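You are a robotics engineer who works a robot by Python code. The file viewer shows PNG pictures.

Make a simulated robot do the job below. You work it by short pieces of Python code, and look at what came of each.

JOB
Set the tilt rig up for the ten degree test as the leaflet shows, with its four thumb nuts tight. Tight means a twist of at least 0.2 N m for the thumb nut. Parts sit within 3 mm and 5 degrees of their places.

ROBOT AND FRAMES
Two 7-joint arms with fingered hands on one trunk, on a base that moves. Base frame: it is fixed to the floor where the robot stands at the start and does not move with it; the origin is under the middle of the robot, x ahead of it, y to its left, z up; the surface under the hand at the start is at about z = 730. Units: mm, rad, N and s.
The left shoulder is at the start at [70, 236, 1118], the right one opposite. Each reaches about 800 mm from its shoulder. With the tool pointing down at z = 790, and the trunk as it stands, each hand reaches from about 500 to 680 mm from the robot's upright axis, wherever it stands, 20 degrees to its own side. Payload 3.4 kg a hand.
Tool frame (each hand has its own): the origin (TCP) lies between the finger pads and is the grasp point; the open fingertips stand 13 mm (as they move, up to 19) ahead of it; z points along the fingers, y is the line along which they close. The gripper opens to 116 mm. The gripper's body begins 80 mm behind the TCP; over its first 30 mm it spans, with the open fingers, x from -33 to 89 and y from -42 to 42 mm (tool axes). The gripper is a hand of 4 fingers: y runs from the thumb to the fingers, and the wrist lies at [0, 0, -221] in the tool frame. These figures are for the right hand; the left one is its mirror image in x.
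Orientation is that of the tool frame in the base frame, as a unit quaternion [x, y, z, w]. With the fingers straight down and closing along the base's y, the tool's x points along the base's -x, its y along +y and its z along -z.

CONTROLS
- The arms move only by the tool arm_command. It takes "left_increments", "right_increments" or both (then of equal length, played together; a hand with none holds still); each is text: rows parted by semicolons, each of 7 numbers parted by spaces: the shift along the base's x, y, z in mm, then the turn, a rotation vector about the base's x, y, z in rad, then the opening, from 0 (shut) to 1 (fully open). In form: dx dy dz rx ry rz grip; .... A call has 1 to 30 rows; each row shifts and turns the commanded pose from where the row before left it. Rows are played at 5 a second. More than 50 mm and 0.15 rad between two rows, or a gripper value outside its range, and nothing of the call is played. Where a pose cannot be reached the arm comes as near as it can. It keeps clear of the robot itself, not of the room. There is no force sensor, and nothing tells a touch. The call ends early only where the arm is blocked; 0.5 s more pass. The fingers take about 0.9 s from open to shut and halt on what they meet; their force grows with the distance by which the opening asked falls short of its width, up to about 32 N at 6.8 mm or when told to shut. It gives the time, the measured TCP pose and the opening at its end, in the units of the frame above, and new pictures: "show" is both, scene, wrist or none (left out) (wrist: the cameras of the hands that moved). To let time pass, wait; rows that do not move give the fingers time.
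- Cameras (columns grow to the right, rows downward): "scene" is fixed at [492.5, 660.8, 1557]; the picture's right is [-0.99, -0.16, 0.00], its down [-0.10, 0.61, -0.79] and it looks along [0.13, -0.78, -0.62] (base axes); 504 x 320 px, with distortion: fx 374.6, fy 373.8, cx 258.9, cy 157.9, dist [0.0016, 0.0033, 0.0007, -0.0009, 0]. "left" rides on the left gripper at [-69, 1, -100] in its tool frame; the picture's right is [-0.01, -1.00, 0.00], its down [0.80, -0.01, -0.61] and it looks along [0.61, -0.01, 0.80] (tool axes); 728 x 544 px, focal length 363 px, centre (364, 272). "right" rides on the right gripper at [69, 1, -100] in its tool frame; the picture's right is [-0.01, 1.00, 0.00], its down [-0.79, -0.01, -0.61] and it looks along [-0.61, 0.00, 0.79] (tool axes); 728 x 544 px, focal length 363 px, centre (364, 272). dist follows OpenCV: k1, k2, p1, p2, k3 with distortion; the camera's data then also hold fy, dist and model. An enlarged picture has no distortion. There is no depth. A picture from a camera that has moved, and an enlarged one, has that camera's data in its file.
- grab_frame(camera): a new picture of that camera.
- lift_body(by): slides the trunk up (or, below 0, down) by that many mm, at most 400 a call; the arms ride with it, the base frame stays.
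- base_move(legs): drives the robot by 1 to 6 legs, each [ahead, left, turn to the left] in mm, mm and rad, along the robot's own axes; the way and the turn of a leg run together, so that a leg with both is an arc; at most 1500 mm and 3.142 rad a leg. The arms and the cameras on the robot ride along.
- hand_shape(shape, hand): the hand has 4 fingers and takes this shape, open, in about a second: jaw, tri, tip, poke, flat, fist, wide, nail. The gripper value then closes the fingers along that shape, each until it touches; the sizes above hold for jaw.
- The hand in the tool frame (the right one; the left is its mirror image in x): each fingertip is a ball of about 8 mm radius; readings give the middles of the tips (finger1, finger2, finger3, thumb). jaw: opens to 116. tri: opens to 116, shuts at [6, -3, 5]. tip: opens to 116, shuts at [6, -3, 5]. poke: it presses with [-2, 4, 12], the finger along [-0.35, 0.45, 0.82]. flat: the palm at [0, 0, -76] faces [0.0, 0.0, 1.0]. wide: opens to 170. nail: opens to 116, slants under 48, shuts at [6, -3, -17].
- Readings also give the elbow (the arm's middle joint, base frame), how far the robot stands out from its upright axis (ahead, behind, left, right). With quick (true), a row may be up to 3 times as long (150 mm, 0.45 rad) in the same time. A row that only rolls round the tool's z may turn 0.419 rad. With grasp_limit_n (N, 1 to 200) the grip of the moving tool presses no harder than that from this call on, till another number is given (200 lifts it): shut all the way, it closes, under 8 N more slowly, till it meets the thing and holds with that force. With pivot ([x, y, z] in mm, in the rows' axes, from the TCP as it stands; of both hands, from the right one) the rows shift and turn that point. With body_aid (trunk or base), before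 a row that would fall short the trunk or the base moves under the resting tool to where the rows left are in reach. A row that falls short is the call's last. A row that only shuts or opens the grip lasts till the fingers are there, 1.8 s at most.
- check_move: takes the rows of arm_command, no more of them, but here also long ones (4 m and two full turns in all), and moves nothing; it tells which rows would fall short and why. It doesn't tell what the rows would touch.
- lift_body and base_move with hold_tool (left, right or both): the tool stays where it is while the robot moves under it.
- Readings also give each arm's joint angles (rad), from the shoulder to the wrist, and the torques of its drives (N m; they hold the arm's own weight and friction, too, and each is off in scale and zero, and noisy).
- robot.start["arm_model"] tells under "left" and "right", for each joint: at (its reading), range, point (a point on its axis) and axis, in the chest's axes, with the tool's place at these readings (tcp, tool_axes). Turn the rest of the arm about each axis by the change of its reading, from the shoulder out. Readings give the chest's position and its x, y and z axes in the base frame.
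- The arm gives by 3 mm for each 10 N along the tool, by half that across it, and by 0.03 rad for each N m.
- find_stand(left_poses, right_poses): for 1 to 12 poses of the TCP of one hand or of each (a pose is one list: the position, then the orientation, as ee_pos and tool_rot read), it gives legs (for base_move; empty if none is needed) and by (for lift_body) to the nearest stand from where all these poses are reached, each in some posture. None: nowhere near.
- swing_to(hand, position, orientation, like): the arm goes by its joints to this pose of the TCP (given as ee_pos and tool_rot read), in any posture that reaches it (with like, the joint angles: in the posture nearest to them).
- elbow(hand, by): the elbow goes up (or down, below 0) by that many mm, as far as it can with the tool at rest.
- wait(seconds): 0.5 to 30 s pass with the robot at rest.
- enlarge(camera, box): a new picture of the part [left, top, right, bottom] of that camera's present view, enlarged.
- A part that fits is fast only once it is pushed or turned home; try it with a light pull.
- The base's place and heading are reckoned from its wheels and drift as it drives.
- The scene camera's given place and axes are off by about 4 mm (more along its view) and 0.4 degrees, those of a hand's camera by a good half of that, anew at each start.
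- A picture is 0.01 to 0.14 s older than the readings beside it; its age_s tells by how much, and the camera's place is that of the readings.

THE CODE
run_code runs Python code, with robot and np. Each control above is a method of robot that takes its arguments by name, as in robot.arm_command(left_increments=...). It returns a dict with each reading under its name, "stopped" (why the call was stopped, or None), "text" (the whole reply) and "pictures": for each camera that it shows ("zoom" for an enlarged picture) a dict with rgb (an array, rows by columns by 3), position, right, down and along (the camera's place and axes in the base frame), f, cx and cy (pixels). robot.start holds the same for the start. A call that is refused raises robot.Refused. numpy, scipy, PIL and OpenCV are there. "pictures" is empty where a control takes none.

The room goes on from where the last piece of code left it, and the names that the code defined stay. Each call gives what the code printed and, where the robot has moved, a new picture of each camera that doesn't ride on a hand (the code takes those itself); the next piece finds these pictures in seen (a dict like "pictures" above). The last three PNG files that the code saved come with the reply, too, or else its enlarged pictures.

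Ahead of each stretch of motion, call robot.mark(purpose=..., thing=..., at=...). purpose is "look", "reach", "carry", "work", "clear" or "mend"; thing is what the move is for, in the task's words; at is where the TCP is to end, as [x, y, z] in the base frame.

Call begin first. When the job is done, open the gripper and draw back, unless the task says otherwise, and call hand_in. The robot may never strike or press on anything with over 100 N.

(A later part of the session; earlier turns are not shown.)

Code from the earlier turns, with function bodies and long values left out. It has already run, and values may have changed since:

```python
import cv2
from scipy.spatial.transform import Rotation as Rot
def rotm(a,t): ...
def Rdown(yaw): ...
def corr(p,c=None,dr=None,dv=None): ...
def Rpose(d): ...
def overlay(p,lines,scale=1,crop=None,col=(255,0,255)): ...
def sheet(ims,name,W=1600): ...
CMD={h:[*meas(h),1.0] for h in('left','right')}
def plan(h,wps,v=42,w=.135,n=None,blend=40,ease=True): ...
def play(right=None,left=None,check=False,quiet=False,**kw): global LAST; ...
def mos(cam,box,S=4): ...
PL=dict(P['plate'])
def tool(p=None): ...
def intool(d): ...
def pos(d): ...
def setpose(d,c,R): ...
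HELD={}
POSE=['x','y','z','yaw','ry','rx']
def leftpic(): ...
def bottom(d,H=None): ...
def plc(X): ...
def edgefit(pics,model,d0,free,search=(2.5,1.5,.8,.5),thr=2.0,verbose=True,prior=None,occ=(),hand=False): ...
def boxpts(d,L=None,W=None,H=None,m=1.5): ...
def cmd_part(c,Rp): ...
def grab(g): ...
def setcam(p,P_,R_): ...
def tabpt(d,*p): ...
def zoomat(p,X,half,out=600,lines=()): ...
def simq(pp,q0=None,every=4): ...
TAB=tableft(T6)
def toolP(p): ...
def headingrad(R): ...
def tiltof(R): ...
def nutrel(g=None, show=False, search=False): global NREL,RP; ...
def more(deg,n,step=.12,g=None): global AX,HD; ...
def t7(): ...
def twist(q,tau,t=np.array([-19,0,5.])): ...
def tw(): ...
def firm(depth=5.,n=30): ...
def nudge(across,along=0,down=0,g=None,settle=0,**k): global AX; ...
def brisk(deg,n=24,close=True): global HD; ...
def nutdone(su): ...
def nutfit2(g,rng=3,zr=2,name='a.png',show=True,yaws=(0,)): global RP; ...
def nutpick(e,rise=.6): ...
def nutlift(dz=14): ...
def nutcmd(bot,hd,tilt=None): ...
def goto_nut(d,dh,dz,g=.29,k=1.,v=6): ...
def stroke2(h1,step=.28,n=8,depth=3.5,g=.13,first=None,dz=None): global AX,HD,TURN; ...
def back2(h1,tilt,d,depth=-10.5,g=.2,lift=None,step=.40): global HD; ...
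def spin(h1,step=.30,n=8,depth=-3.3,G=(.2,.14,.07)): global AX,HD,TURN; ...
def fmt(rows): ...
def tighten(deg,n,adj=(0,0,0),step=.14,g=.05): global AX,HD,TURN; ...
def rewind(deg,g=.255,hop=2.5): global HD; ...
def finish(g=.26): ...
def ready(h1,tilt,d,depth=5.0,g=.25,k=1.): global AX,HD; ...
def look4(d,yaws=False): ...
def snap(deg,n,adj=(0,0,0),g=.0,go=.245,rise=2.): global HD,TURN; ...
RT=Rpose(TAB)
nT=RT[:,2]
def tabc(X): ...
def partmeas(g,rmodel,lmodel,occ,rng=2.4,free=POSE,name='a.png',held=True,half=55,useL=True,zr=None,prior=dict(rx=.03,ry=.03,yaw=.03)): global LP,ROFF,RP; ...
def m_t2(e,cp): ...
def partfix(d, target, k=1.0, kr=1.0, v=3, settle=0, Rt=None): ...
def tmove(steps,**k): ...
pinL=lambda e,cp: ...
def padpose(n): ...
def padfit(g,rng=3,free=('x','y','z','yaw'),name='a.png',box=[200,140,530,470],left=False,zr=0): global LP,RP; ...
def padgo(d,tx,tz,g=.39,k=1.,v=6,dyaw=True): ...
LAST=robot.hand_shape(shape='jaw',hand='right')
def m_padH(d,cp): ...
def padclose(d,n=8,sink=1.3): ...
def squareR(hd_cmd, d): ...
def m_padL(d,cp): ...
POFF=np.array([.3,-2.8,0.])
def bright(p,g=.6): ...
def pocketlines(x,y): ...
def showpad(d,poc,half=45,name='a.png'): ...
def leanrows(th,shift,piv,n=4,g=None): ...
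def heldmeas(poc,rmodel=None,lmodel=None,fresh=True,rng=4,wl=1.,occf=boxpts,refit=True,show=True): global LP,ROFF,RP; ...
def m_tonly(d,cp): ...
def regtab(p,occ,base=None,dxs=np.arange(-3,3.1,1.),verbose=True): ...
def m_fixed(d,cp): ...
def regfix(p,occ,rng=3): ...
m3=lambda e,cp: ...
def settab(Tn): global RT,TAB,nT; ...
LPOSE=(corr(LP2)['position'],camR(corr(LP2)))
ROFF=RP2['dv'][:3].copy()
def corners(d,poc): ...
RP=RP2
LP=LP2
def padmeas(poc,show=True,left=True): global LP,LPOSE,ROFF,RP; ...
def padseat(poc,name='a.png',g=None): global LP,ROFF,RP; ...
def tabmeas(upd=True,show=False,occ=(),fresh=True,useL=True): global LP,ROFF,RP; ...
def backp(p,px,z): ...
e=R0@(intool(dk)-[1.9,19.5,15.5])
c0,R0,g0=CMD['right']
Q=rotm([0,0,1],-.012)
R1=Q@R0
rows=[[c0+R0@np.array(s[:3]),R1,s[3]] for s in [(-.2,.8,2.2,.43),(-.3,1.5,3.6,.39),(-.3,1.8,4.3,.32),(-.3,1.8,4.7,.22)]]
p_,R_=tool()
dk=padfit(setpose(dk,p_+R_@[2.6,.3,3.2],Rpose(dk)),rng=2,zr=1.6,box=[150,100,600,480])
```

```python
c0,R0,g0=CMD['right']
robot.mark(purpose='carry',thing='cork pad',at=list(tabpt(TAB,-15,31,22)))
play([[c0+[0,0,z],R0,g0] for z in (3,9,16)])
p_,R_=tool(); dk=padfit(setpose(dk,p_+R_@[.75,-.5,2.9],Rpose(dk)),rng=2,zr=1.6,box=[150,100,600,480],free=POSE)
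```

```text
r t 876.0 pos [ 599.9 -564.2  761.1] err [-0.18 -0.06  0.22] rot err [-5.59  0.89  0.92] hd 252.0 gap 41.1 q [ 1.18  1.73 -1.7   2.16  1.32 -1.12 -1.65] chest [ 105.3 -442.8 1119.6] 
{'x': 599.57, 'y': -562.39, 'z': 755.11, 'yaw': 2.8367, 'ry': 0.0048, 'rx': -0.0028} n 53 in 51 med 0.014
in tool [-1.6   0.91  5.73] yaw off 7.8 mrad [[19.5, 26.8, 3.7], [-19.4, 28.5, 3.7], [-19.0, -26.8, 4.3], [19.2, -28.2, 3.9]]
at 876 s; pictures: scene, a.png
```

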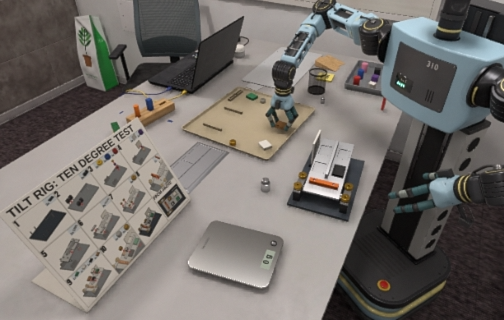

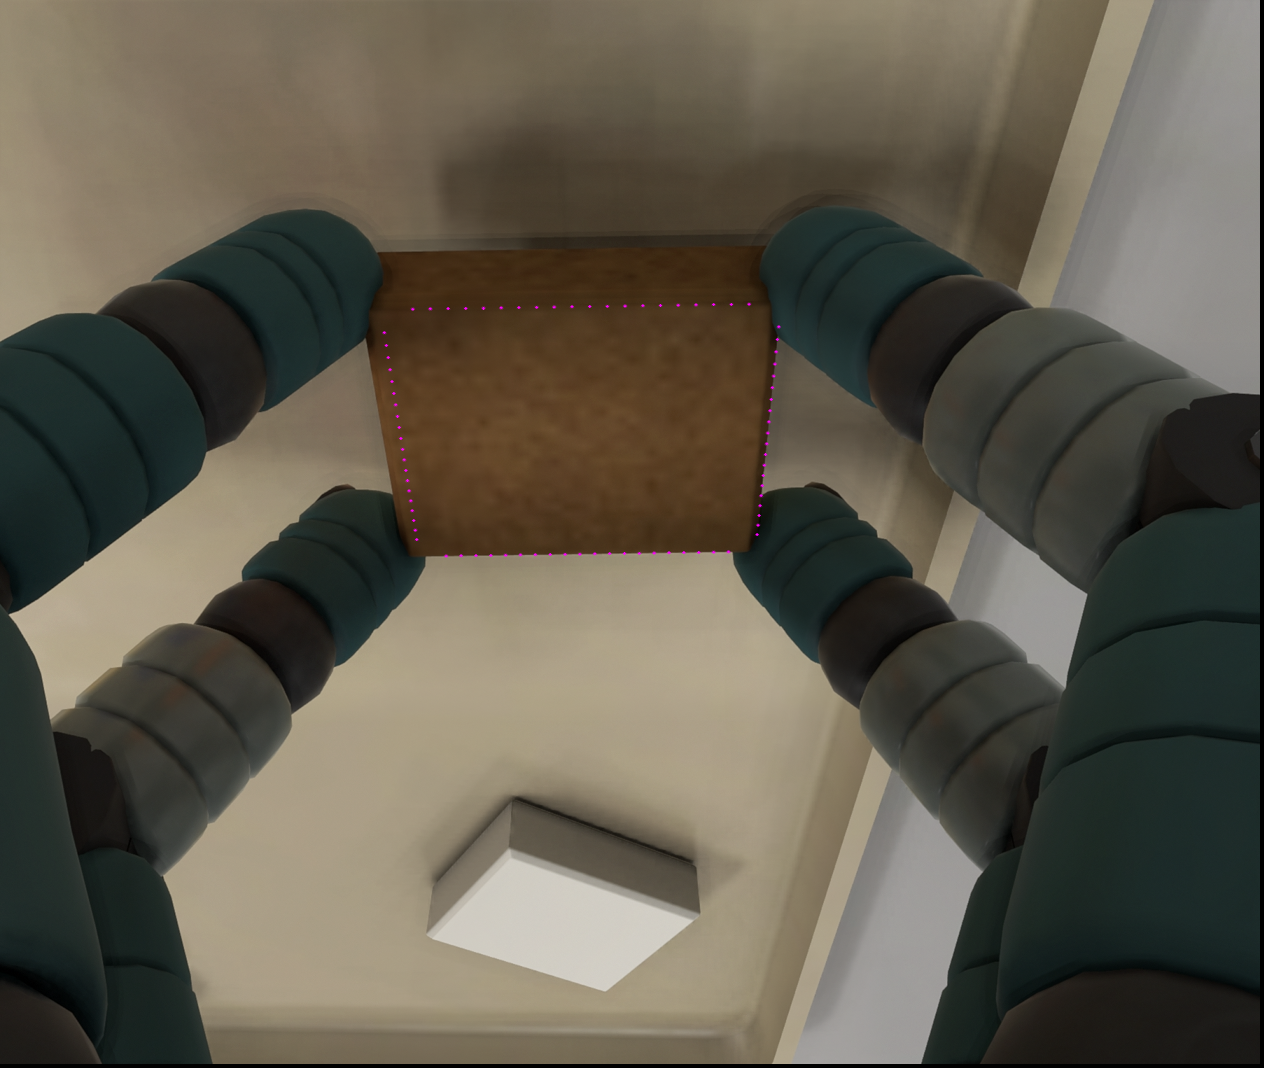

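```python
p_,R_=tool(); g=setpose(dk,p_+R_@[.75,-.51,2.93],Rdown(headingrad(R_))@np.array([[0,1,0],[1,0,0],[0,0,-1.]])@rotm([0,0,1],.011))
print(Rot.from_matrix(Rpose(g)@Rpose(dk).T).as_rotvec())
dk=edgefit([RP],m_padH,g,POSE,thr=1,search=(.5,.4,.3),hand=True,prior=dict(x=.6,y=.6,z=.6,rx=.01,ry=.01,yaw=.01)); print(intool(dk))
grab(dk); HELD['Rc']=R_.T@Rpose(dk); print(HELD['Rc'],HELD['R'])
sheet([zoomat(bright(RP),pos(dk),45,900,m_padH(dk,corr(RP)['position']))['rgb']],'a.png',900)
print([ (j['range']) for j in robot.start['arm_model']['right']['joints']] if 'joints' in robot.start['arm_model']['right'] else robot.start['arm_model']['right'])
for hdg in (168.5,348.5):
    Rp=squareR(np.radians(hdg),dk); c1,R1=cmd_part(tabpt(TAB,-15,33.5,8+dk['H'])+POFF,Rp); c0,R0,g0=CMD['right']
    Rm=lambda s:Rot.from_rotvec(Rot.from_matrix(R1@R0.T).as_rotvec()*s).as_matrix()@R0
    wps=[(c0+[0,-0,50],Rm(.05),g0),(np.array([570,-400,865.]),Rm(.5),g0),(c1+nT*50+RT@[0,10,0],Rm(.97),g0),(c1,R1,g0)]
    pp=plan('right',wps,blend=40); print(hdg,c1); play(pp,check=True); simq(pp,every=2)
```

```text
[-0.    0.01  0.  ]
{'x': 600.21, 'y': -565.05, 'z': 757.88, 'yaw': 2.8399, 'ry': 0.0007, 'rx': 0.0005} n 57 in 56 med 0.024
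[ 0.74 -0.52  2.96]
[[ 0.01  1.    0.  ]
 [ 1.   -0.01  0.  ]
 [ 0.    0.   -1.  ]] [[ 0.01  1.   -0.  ]
 [ 1.   -0.01  0.  ]
 [ 0.   -0.   -1.  ]]
{'at': array([ 0.55,  2.05, -0.46,  2.17,  1.98, -1.46, -1.23]), 'range': array([[-1.15,  2.97],
       [-0.4 ,  2.57],
       [-2.57,  2.57],
       [ 0.03,  2.51],
       [-2.86,  2.86],
       [-2.01,  2.01],
       [-3.  ,  3.  ]]), 'point': array([[  67.7, -167.2,    0.5],
       [  67.7, -234.1,    0.7],
       [  48.1, -307. ,   32.8],
       [  30.1, -482.9,  111.6],
       [ 131.1, -475.1,  112.7],
       [ 324.5, -406.7,   90.6],
       [ 324.7, -406.8,   35.6]]), 'axis': array([[ 0.  , -1.  ,  0.  ],
       [-0.85, -0.  , -0.52],
       [-0.24, -0.89,  0.39],
       [-0.04,  0.41,  0.91],
       [ 0.94,  0.33, -0.11],
       [ 0.33, -0.94,  0.  ],
       [ 0.  , -0.  , -1.  ]]), 'slides': [False, False, False, False, False, False, False], 'tcp': array([ 325.1, -407.3, -130.8]), 'tool_axes': array([[-1.,  0., -0.],
       [ 0.,  1., -0.],
       [ 0., -0., -1.]])}
168.5 [ 445.93 -271.88  819.98]
14 rows: every row is in reach
right 
0 [ 600. -564.  779.] hd 250 [ 1.21  1.76 -1.67  2.19  1.35 -1.17 -1.64] 0.000
2 [ 592. -521.  825.] hd 238 [ 1.29  1.66 -1.56  2.26  1.39 -1.37 -1.27] 0.000
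4 [ 580. -456.  847.] hd 223 [ 1.33  1.41 -1.51  2.23  1.42 -1.52 -0.81] 0.000
6 [ 562. -395.  863.] hd 208 [ 1.38  1.15 -1.48  2.14  1.45 -1.63 -0.39] 0.000
8 [ 522. -343.  867.] hd 193 [ 1.39  0.91 -1.48  2.08  1.48 -1.7   0.04] 0.000
10 [ 480. -292.  868.] hd 179 [ 1.39  0.67 -1.48  1.97  1.51 -1.74  0.44] 0.000
12 [ 449. -270.  833.] hd 169 [ 1.33  0.54 -1.53  1.9   1.45 -1.69  0.66] 0.000
13 [ 446. -272.  820.] hd 168 [ 1.31  0.54 -1.55  1.89  1.43 -1.67  0.68] 0.000
348.5 [ 444.27 -272.59  820.16]
16 rows: every row is in reach
right 
0 [ 600. -564.  779.] hd 254 [ 1.21  1.75 -1.67  2.18  1.36 -1.17 -1.7 ] 0.000
2 [ 594. -528.  823.] hd 266 [ 1.27  1.69 -1.56  2.23  1.44 -1.35 -1.83] 0.000
4 [ 584. -474.  841.] hd 281 [ 1.31  1.49 -1.51  2.2   1.47 -1.47 -1.92] 0.000
6 [ 573. -420.  858.] hd 295 [ 1.36  1.27 -1.48  2.13  1.51 -1.58 -2.03] 0.000
8 [ 547. -373.  866.] hd 309 [ 1.39  1.07 -1.48  2.08  1.53 -1.64 -2.13] 0.000
10 [ 511. -330.  867.] hd 324 [ 1.4   0.87 -1.49  2.03  1.54 -1.68 -2.22] 0.000
12 [ 474. -288.  868.] hd 338 [ 1.41  0.66 -1.5   1.95  1.55 -1.71 -2.35] 0.000
14 [ 447. -271.  833.] hd 348 [ 1.36  0.54 -1.57  1.9   1.48 -1.66 -2.45] 0.000
15 [ 444. -273.  820.] hd 348 [ 1.34  0.54 -1.59  1.9   1.45 -1.64 -2.45] 0.000
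at 876 s; pictures: scene, a.png
```

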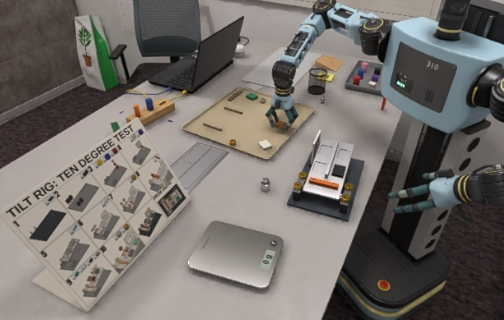

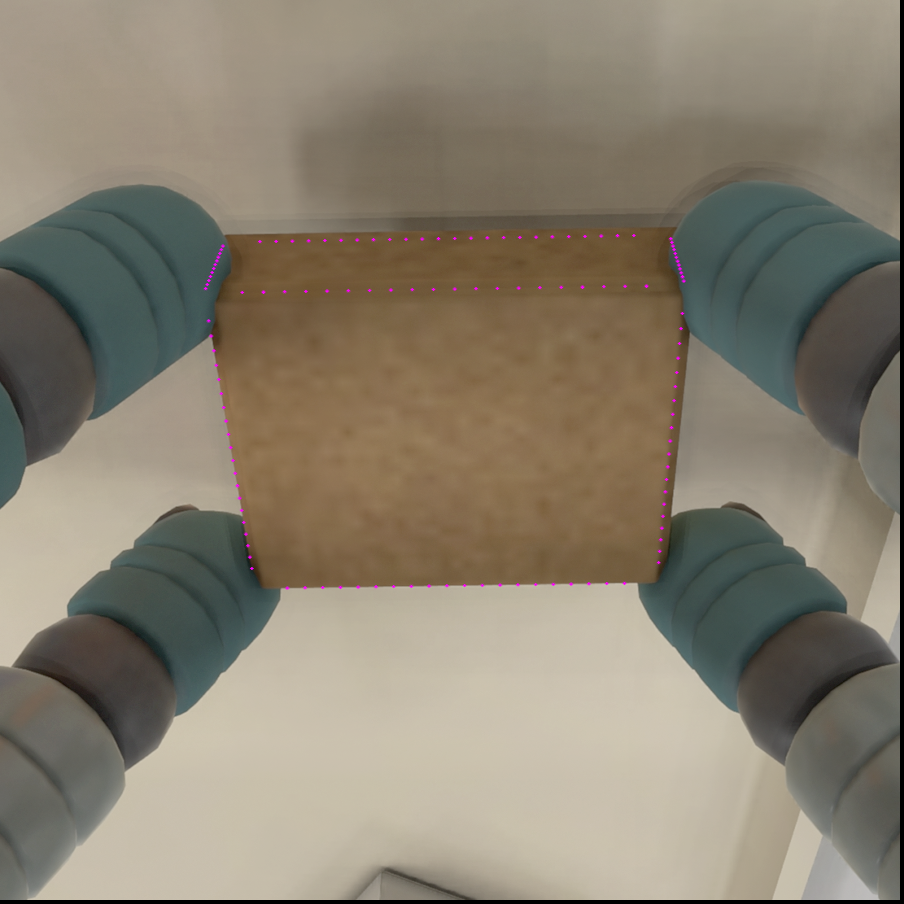

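```python
g=setpose(dk,p_+R_@[1.75,-.3,1.9],Rpose(dk))
dk=edgefit([RP],m_padH,g,POSE,thr=1,search=(.35,.3,.3),hand=True,prior=dict(x=.6,y=.6,z=.6,rx=.01,ry=.01,yaw=.01)); print(intool(dk))
sheet([zoomat(bright(RP),pos(dk),32,1200,m_padH(dk,corr(RP)['position']))['rgb']],'a.png',1200)
```

```text
{'x': 600.01, 'y': -566.54, 'z': 759.35, 'yaw': 2.84, 'ry': 0.0024, 'rx': -0.0093} n 83 in 80 med 0.041
[ 2.23 -0.79  1.5 ]
at 876 s; pictures: a.png
```

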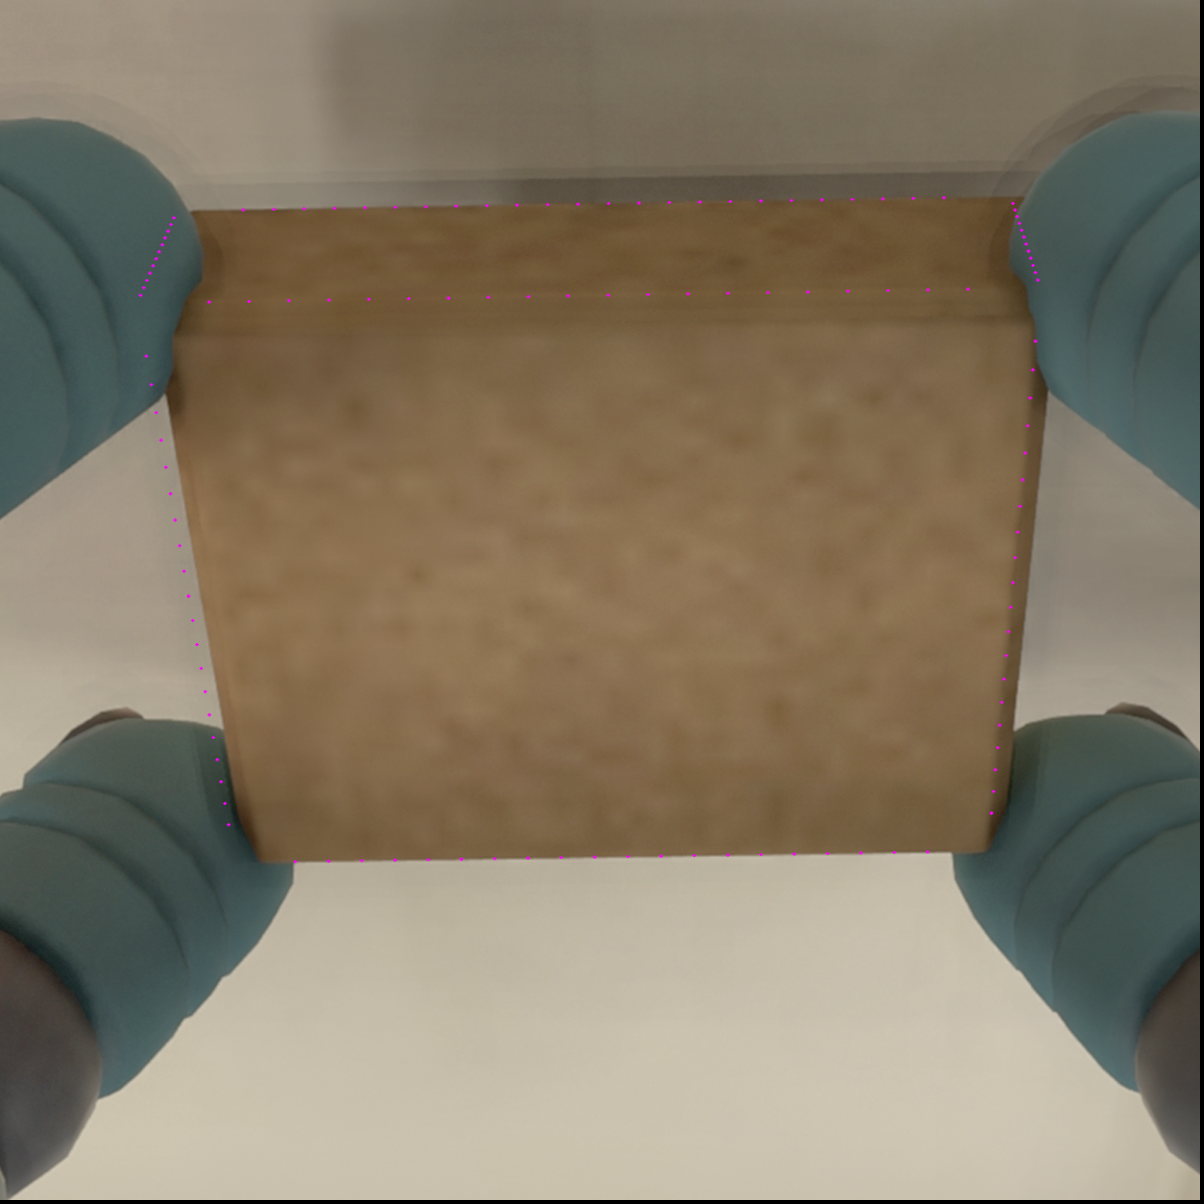

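```python
dk=setpose(dk,p_+R_@[2.2,-.15,1.5],R_@HELD['Rc']); grab(dk); HELD['Rc']=R_.T@Rpose(dk)
TH=.087
Rp=rotm(RT[:,0],-TH)@squareR(np.radians(348.5),dk)
c1,R1=cmd_part(tabpt(TAB,-14.5,36.0,8)+Rp[:,2]*dk['H']+POFF,Rp); c0,R0,g0=CMD['right']
Rm=lambda s:Rot.from_rotvec(Rot.from_matrix(R1@R0.T).as_rotvec()*s).as_matrix()@R0
wps=[(c0+[0,0,50],Rm(.05),g0),(np.array([570,-390,868.]),Rm(.55),g0),(c1+nT*48+RT@[0,8,0],Rm(.98),g0),(c1+nT*15+RT@[0,2,0],R1,g0),(c1,R1,g0)]
pp=plan('right',wps,blend=30,v=36); ok=play(pp,check=True)
for p_,R_,g_ in pp: print(plc(p_).round(0),end=' ')
if ok:
    robot.mark(purpose='carry',thing='cork pad',at=list(c1)); play(pp)
```

```text
16 rows: every row is in reach
right 
[336. 247.  34.] [330. 245.  64.] [306. 236.  79.] [281. 226.  88.] [255. 216.  97.] [230. 206. 105.] [204. 196. 114.] [180. 184. 122.] [159. 165. 125.] [141. 141. 125.] [123. 116. 125.] [106.  92. 124.] [ 88.  67. 124.] [ 76.  44. 110.] [80. 40. 88.] [82. 39. 77.] r t 880.6 pos [ 444.5 -275.5  820.5] err [-1.8  -2.18  1.63] rot err [-0.2  -0.86 -5.72] hd 347.2 gap 41.0 q [ 1.33  0.59 -1.57  1.9   1.51 -1.6  -2.5 ] chest [ 103.6 -440.2 1120.3]
at 881 s; pictures: scene
```

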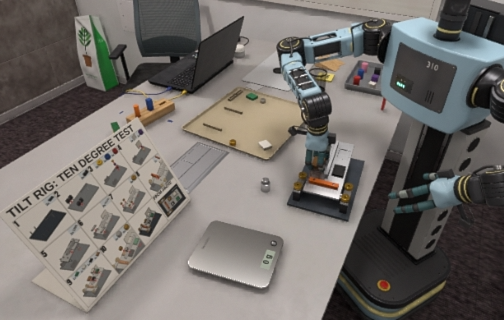

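```python
def padmeas2(poc,show=True,refit=False,dxs=np.arange(-3,3.1,1.)):
    global RP,LP,ROFF,LPOSE
    RP=mos('right',[0,0,728,544],3); LP=leftpic(); RP.pop('dv',None)
    p_,R_=toolP(RP); dr=setpose(HELD['d'],p_+R_@HELD['t'],R_@HELD['Rc'])
    if refit:
        dr=edgefit([RP],m_padH,dr,POSE,thr=1,search=(.5,.4,.3),hand=True,verbose=False,prior=dict(x=.6,y=.6,z=.3,rx=.004,ry=.004,yaw=.01)); HELD.update(t=R_.T@(pos(dr)-p_),Rc=R_.T@Rpose(dr))
    oc=[boxpts(setpose(dr,pos(dr)+ROFF,Rpose(dr)))]; dv=regtab(RP,oc,verbose=False,dxs=dxs); ROFF=dv[:3].copy(); p_,R_=toolP(RP); d=setpose(dr,p_+R_@HELD['t'],R_@HELD['Rc'])
    setcam(LP,*LPOSE)
    e=Rot.from_matrix(RT.T@Rpose(d)).as_euler('ZYX'); zn=RT.T@Rpose(d)[:,2]
    print('bottom',tabc(bottom(d)),'yaw %.1f'%(((e[0]+np.pi/4)%(np.pi/2)-np.pi/4)*1e3),'lean',zn[:2]*1e3,'in tool',HELD['t'],'cam off',ROFF); corners(d,poc)
    print('balls',[tabc(p_+R_@[1.9+sx*19,sy*28,5.3]).round(1).tolist() for sx in(-1,1) for sy in(-1,1)])
    if show:
        cr=corr(RP)['position']; L=m_padH(d,cr)+pocketlines(*poc)
        sheet([zoomat(bright(RP),pos(d),45,900,L)['rgb'],cv2.resize(overlay(bright(RP),m_tonly(PL,cr),1),(1090,815),interpolation=cv2.INTER_AREA)],'a.png',1990)
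    return d
ROFF=np.zeros(3)
d=padmeas2((-15,31))
```

```text
bottom [-9.43 35.26  9.1 ] yaw -10.1 lean [ 4.47 90.42] in tool [ 2.2  -0.15  1.5 ] cam off [-2.23  0.18  1.1 ]
bottom corners from the pocket centre [[-16.61, -13.45, 10.81], [27.39, -13.89, 10.65], [-16.26, 22.4, 7.55], [27.74, 21.96, 7.39]]
balls [[-37.6, 17.3, 17.9], [18.3, 16.1, 17.8], [-36.9, 55.1, 14.6], [19.1, 53.9, 14.4]]
at 881 s; pictures: a.png
```

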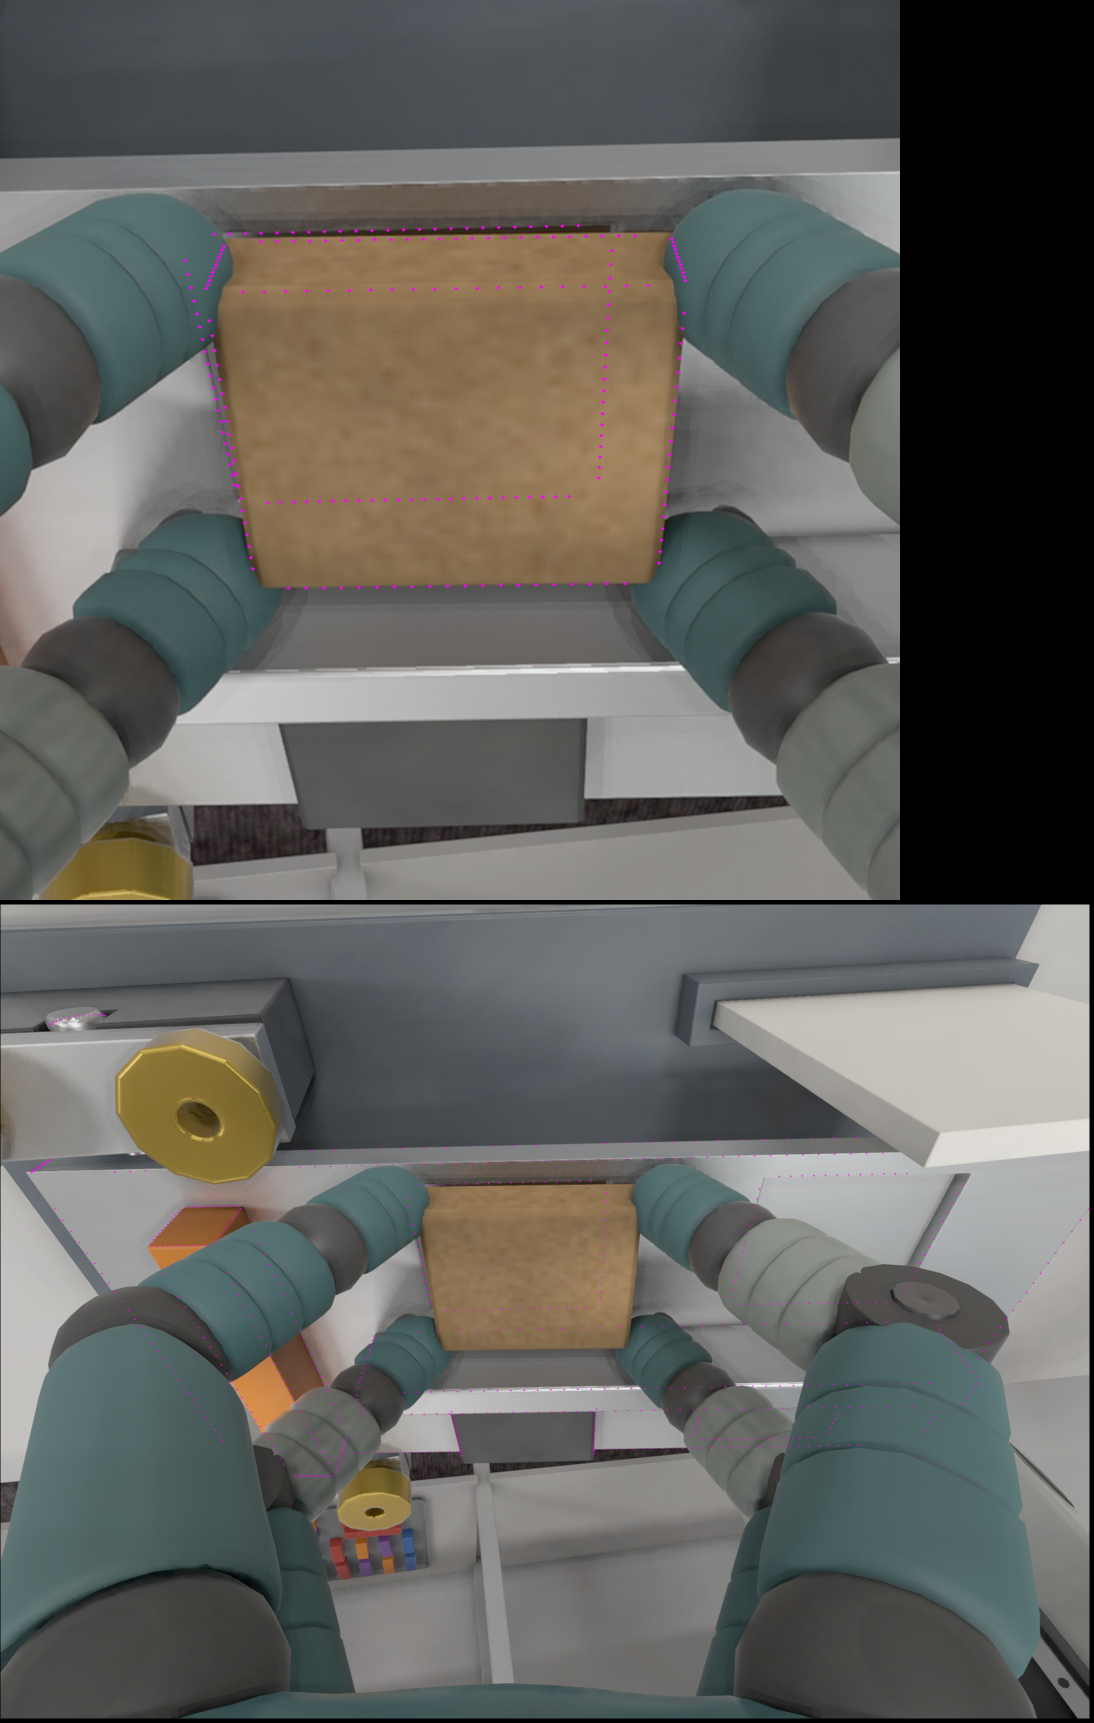

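```python
HELD['t']=np.array([1.8,.1,2.0])
d=padmeas2((-15,31),refit=True)
R0_=ROFF.copy(); o=tabmeas(False,occ=[boxpts(d)],fresh=False); ROFF=R0_
```

```text
bottom [-9.42 35.27  9.31] yaw -6.4 lean [-8.71 82.84] in tool [1.94 0.1  1.99] cam off [-2.28  2.31  2.07]
bottom corners from the pocket centre [[-16.55, -13.53, 10.6], [27.45, -13.81, 11.01], [-16.29, 22.35, 7.62], [27.71, 22.07, 8.03]]
balls [[-37.9, 17.4, 18.1], [18.1, 16.5, 18.7], [-37.3, 55.3, 15.1], [18.7, 54.4, 15.6]]
{'x': 424.5, 'y': -185.6, 'z': 742.91, 'yaw': -1.7733, 'ry': -0.0011, 'rx': -0.0076} n 422 in 243 med 0.157
{'x': 424.64, 'y': -185.65, 'z': 742.28, 'yaw': -1.7715, 'ry': -0.0011, 'rx': -0.0017} n 400 in 261 med 0.140
1 right origin [96.89  1.7  58.79] axle v 0.51 high end v 3.15 yaw 12.3
1 left origin [96.86  2.   58.79] axle v 0.74 high end v 3.55 yaw 13.1
2 right origin [96.81  1.88 58.79] axle v 0.60 high end v 3.45 yaw 13.3
at 881 s; pictures: a.png
```

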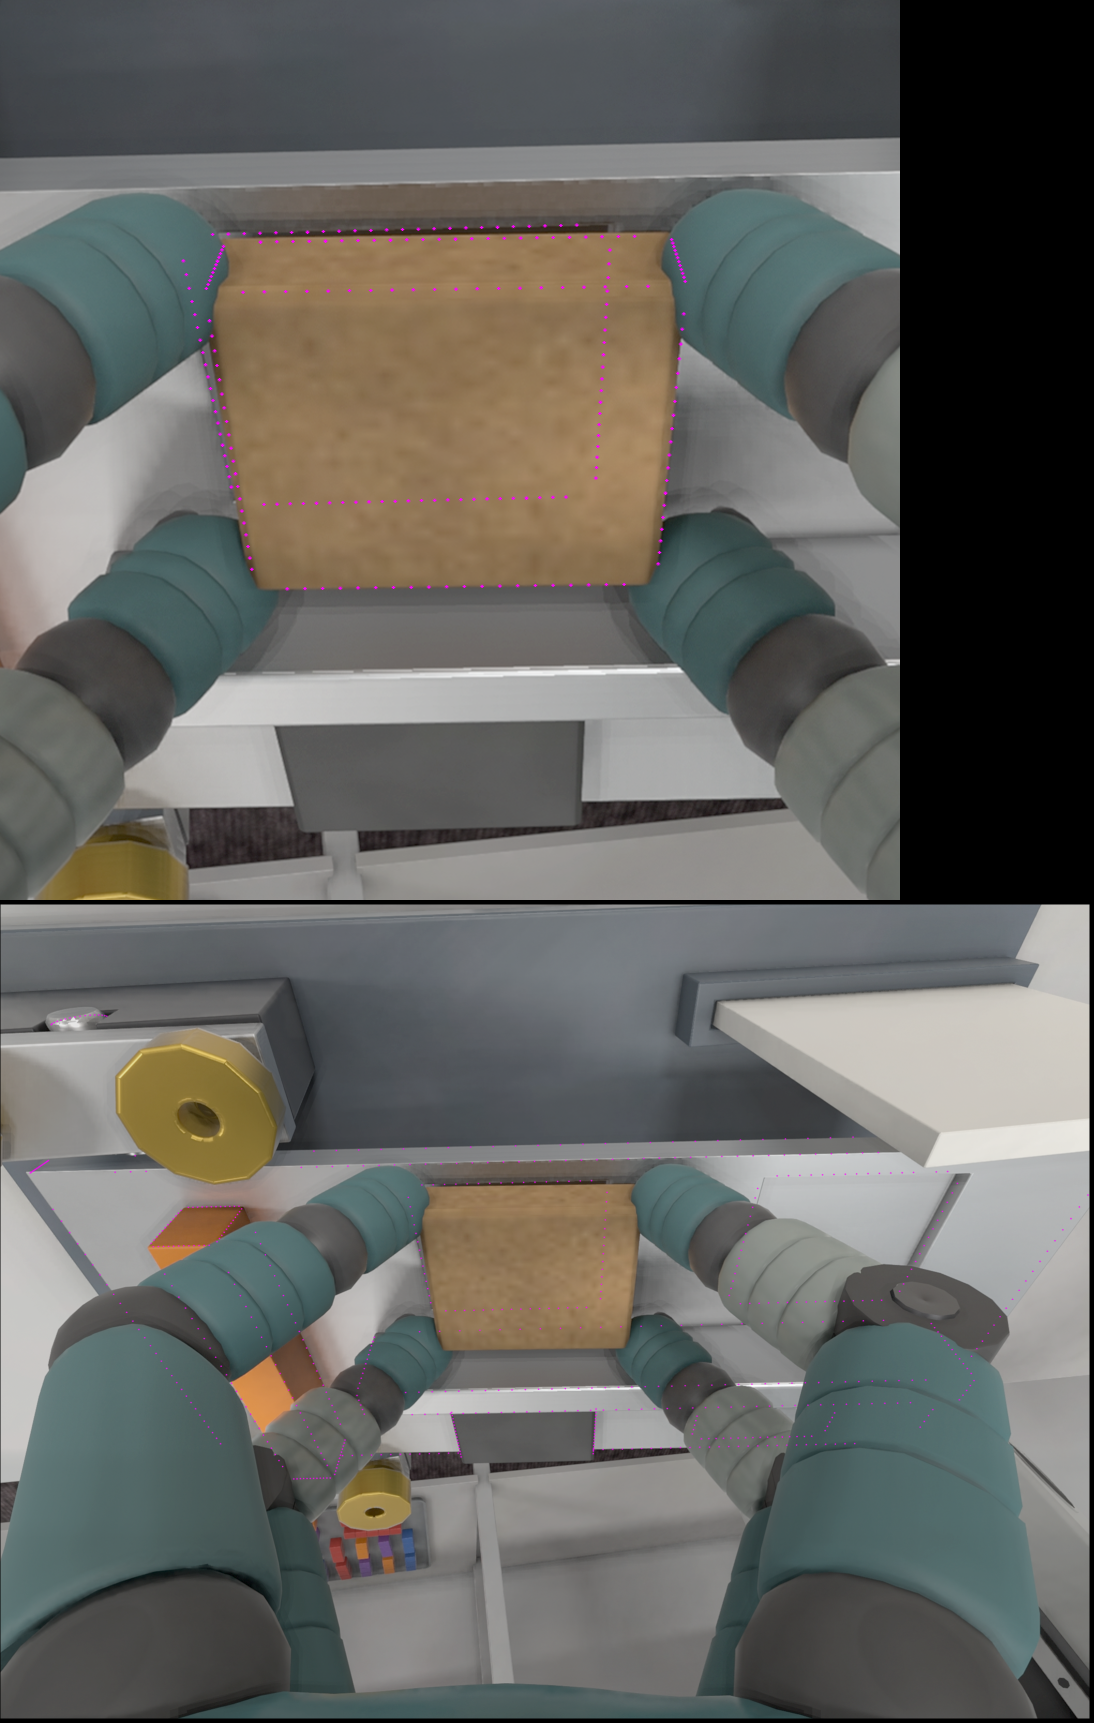

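```python
robot.mark(purpose='carry',thing='cork pad',at=list(CMD['right'][0]+RT@[-5.3,-4.3,-5]))
tmove([(-2,-1.2,-1.2),(-4.2,-2.8,-3),(-5.3,-4.3,-5)])
HELD['Rc']=tool()[1].T@tool()[1]@np.array([[0.008,1,0],[1,-.008,0],[0,0,-1.]]); HELD['Rc']=Rot.from_matrix(HELD['Rc']).as_matrix(); HELD['t']=np.array([1.85,.1,2.1])
ROFF=np.array([-2.2,.5,1.2]); d=padmeas2((-15,31))
```

```text
r t 881.7 pos [ 443.  -268.1  813.7] err [0.11 0.12 0.66] rot err [-0.2  -0.86 -5.72] hd 347.2 gap 41.0 q [ 1.32  0.56 -1.57  1.87  1.5  -1.59 -2.5 ] chest [ 103.7 -440.2 1120.3] 
bottom [-16.68  31.32   3.27] yaw -9.4 lean [ 2.16 88.82] in tool [1.85 0.1  2.1 ] cam off [-1.27  1.63  0.64]
bottom corners from the pocket centre [[-23.85, -17.41, 4.9], [20.15, -17.82, 4.84], [-23.51, 18.45, 1.7], [20.48, 18.04, 1.64]]
balls [[-45.1, 13.6, 12.6], [10.9, 12.6, 12.6], [-44.4, 51.5, 9.2], [11.6, 50.5, 9.2]]
at 882 s; pictures: scene, a.png
```

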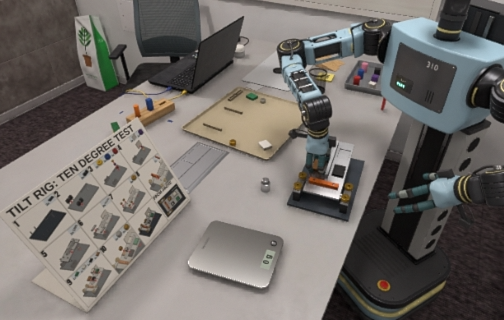

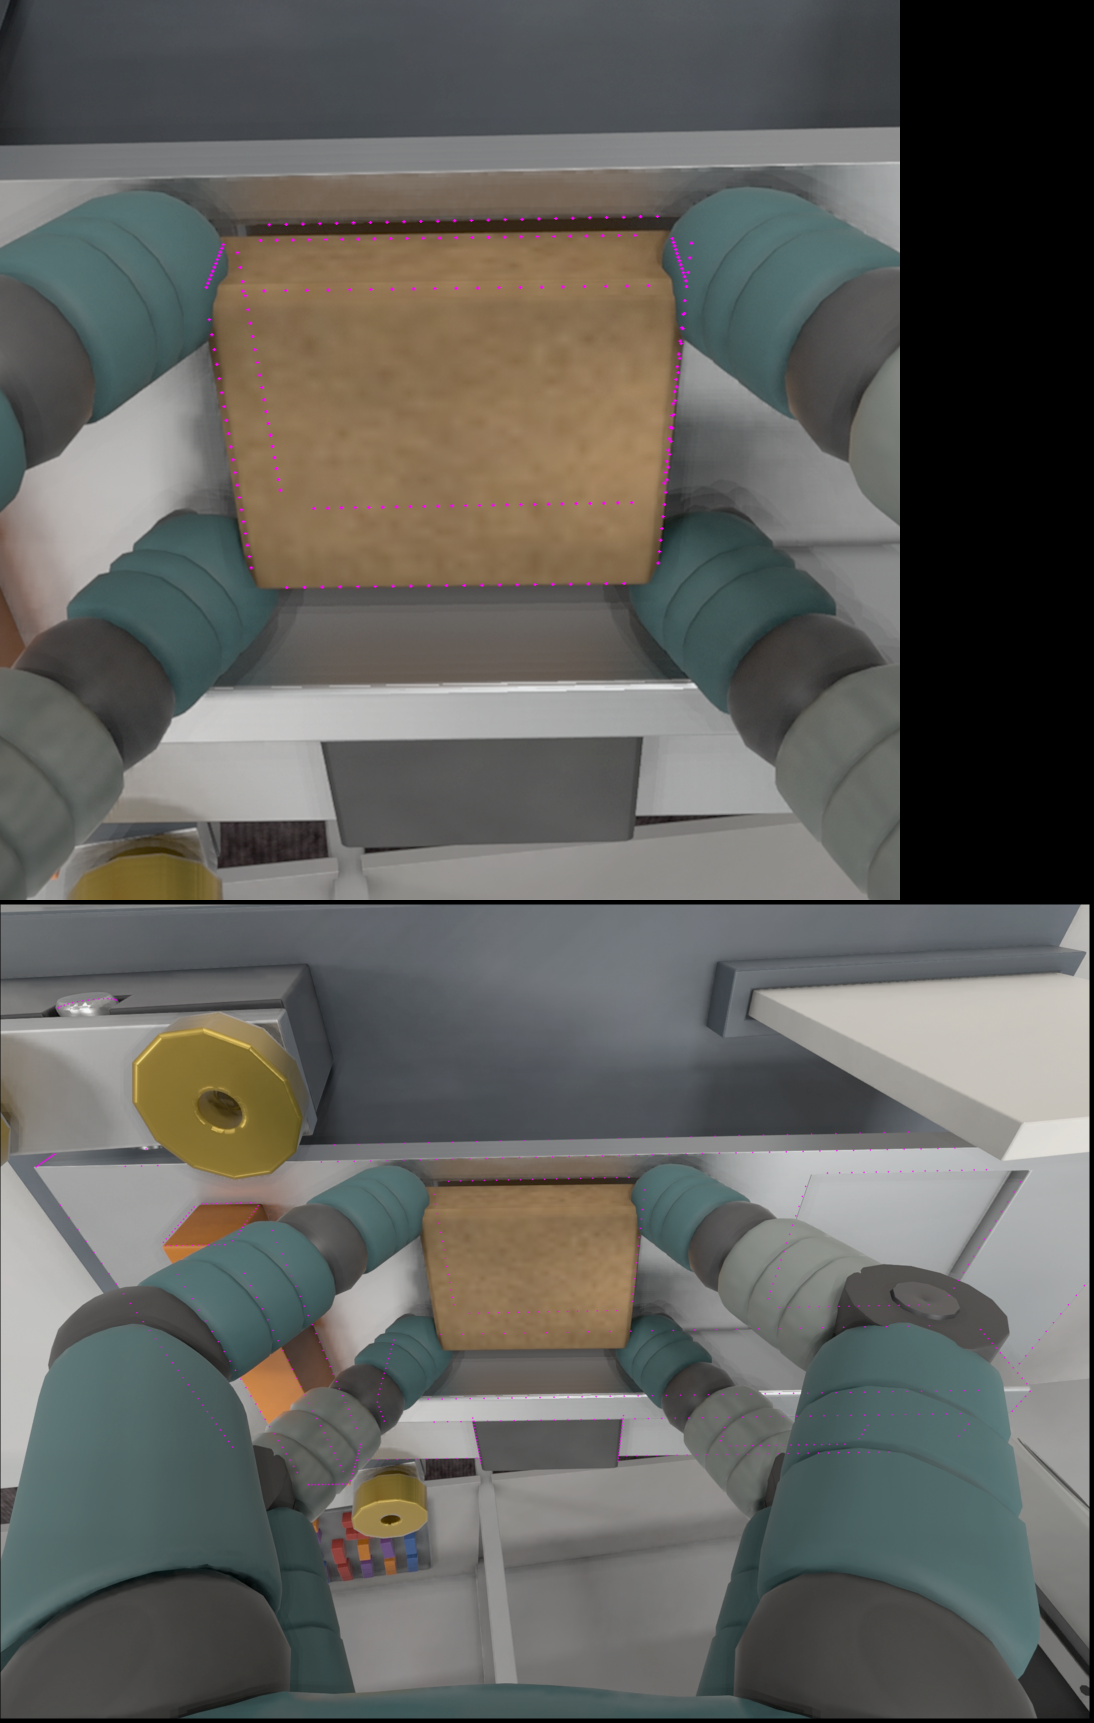

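```python
robot.mark(purpose='mend',thing='tilt table',at=list(CMD['right'][0]+RT@[2.0,-3.2,0]))
tmove([(1.3,0,0),(2.1,-.4,0),(2.1,-1.6,0),(2.1,-3.2,0)])
d=padmeas2((-15,31))
R0_=ROFF.copy(); o=tabmeas(False,occ=[boxpts(d)],fresh=False); ROFF=R0_
```

```text
r t 882.8 pos [ 442.2 -270.   812.4] err [ 2.84 -0.35 -1.  ] rot err [-0.1  -0.7  -3.74] hd 347.4 gap 41.0 q [ 1.32  0.56 -1.57  1.88  1.5  -1.59 -2.49] chest [ 104.  -440.2 1120.3] 
bottom [-15.76  30.93   3.25] yaw -7.9 lean [ 2.83 85.68] in tool [1.85 0.1  2.1 ] cam off [-0.42  2.01  0.01]
bottom corners from the pocket centre [[-22.89, -17.83, 4.84], [21.11, -18.17, 4.75], [-22.62, 18.04, 1.76], [21.38, 17.69, 1.66]]
balls [[-44.1, 13.2, 12.6], [11.9, 12.3, 12.5], [-43.5, 51.0, 9.3], [12.5, 50.1, 9.2]]
{'x': 424.92, 'y': -185.34, 'z': 743.02, 'yaw': -1.7739, 'ry': 0.0058, 'rx': -0.0037} n 397 in 202 med 0.194
{'x': 424.69, 'y': -185.68, 'z': 742.7, 'yaw': -1.7713, 'ry': 0.0006, 'rx': 0.0004} n 377 in 243 med 0.148
1 right origin [96.75  1.81 58.79] axle v 1.26 high end v 2.48 yaw 5.7
1 left origin [96.97  1.95 58.79] axle v 0.78 high end v 3.37 yaw 12.1
2 right origin [96.98  1.84 58.79] axle v 0.79 high end v 3.12 yaw 10.9
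at 883 s; pictures: scene, a.png
```

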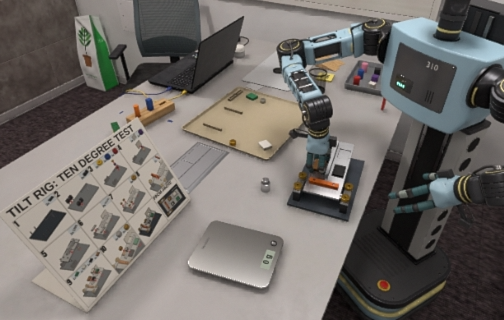

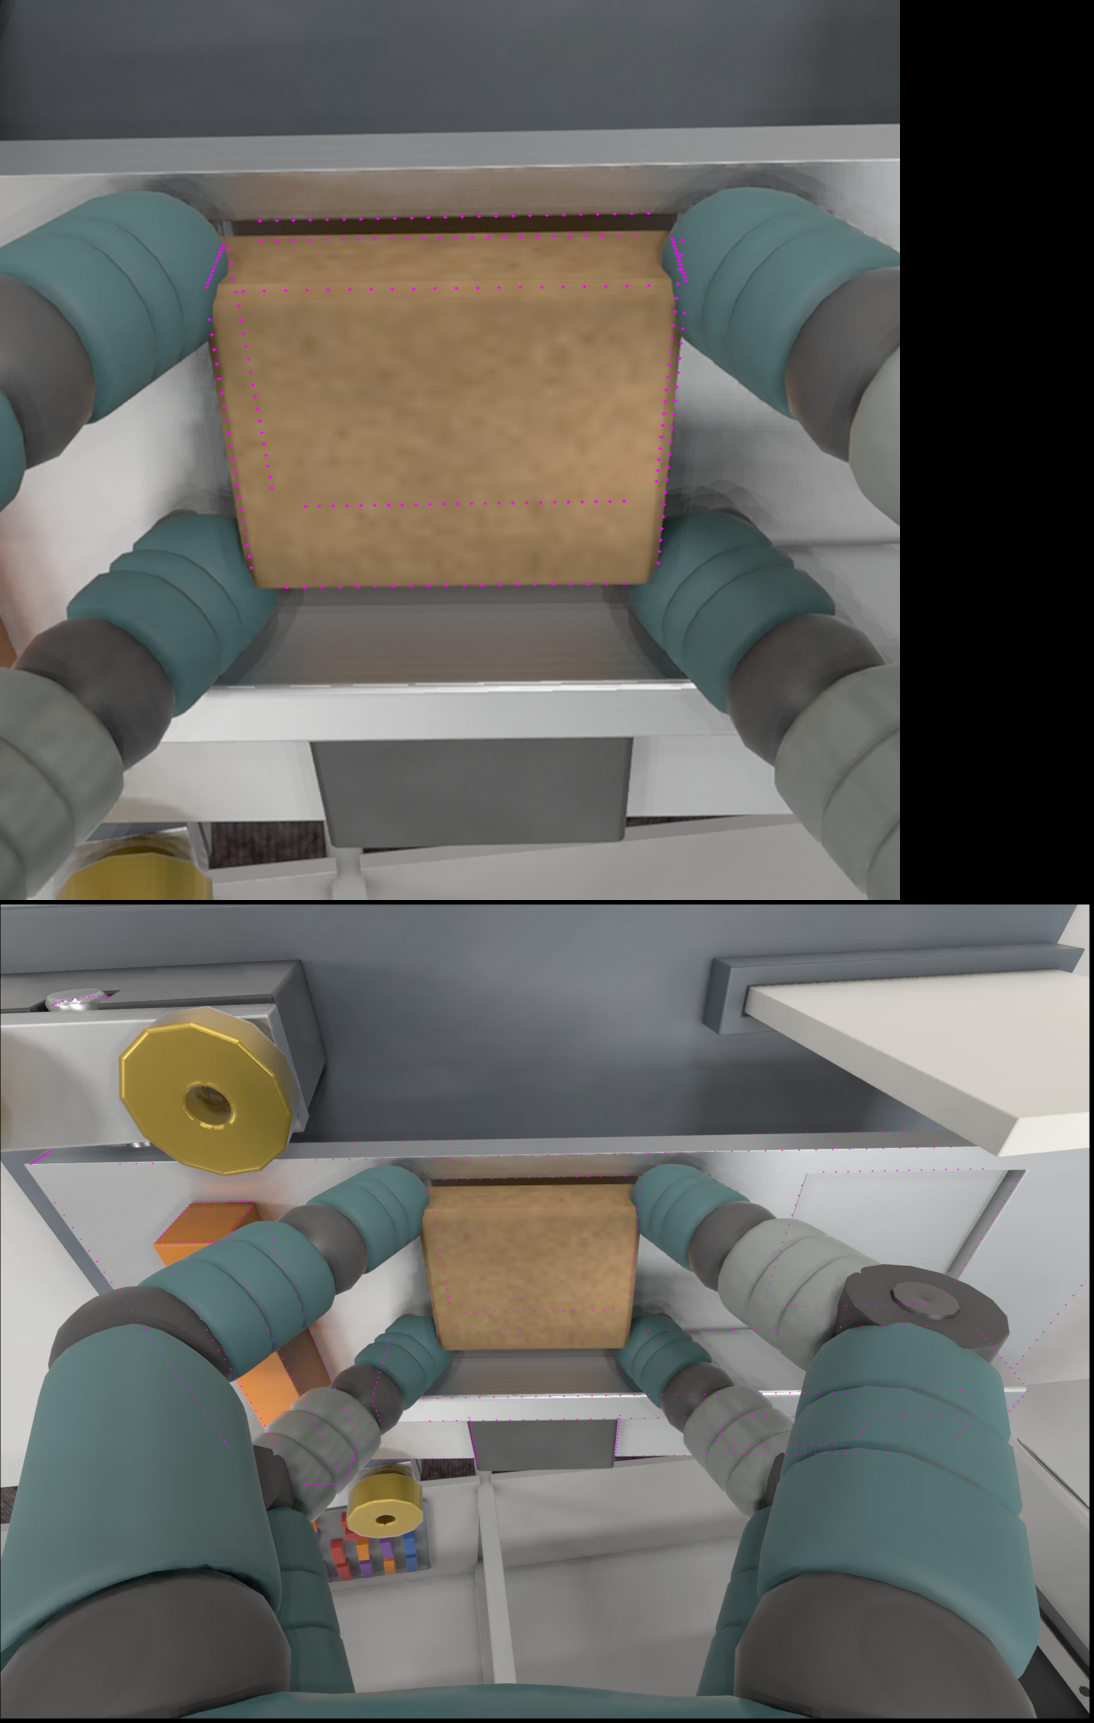

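```python
robot.mark(purpose='mend',thing='tilt table',at=list(CMD['right'][0]+RT@[1.1,-2.2,-.4]))
tmove([(.8,-.8,0),(1.1,-1.6,-.2),(1.1,-2.2,-.4)])
d=padmeas2((-15,31))
R0_=ROFF.copy(); o=tabmeas(False,occ=[boxpts(d)],fresh=False); ROFF=R0_
```

```text
r t 883.8 pos [ 439.1 -269.7  813.2] err [2.11 0.67 0.  ] rot err [-0.2  -0.86 -5.72] hd 347.2 gap 41.0 q [ 1.32  0.56 -1.57  1.89  1.5  -1.59 -2.48] chest [ 104.1 -440.1 1120.3] 
bottom [-15.05  30.69   3.07] yaw -1.5 lean [ 3.63 85.99] in tool [1.85 0.1  2.1 ] cam off [1.43 1.97 1.17]
bottom corners from the pocket centre [[-22.07, -18.21, 4.7], [21.92, -18.28, 4.54], [-22.03, 17.66, 1.6], [21.97, 17.59, 1.45]]
balls [[-43.3, 12.7, 12.4], [12.7, 12.2, 12.3], [-42.9, 50.6, 9.2], [13.0, 50.1, 9.0]]
{'x': 424.47, 'y': -185.03, 'z': 742.19, 'yaw': -1.7691, 'ry': 0.0026, 'rx': -0.0065} n 321 in 176 med 0.164
{'x': 424.71, 'y': -185.59, 'z': 742.2, 'yaw': -1.7715, 'ry': 0.0021, 'rx': -0.0001} n 306 in 199 med 0.119
1 right origin [95.59 -1.82 58.79] axle v -1.42 high end v -2.31 yaw -4.1
1 left origin [97.05 -0.95 58.79] axle v -1.36 high end v -0.46 yaw 4.2
2 right origin [97.02 -1.14 58.79] axle v -1.50 high end v -0.71 yaw 3.7
at 884 s; pictures: scene, a.png
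```

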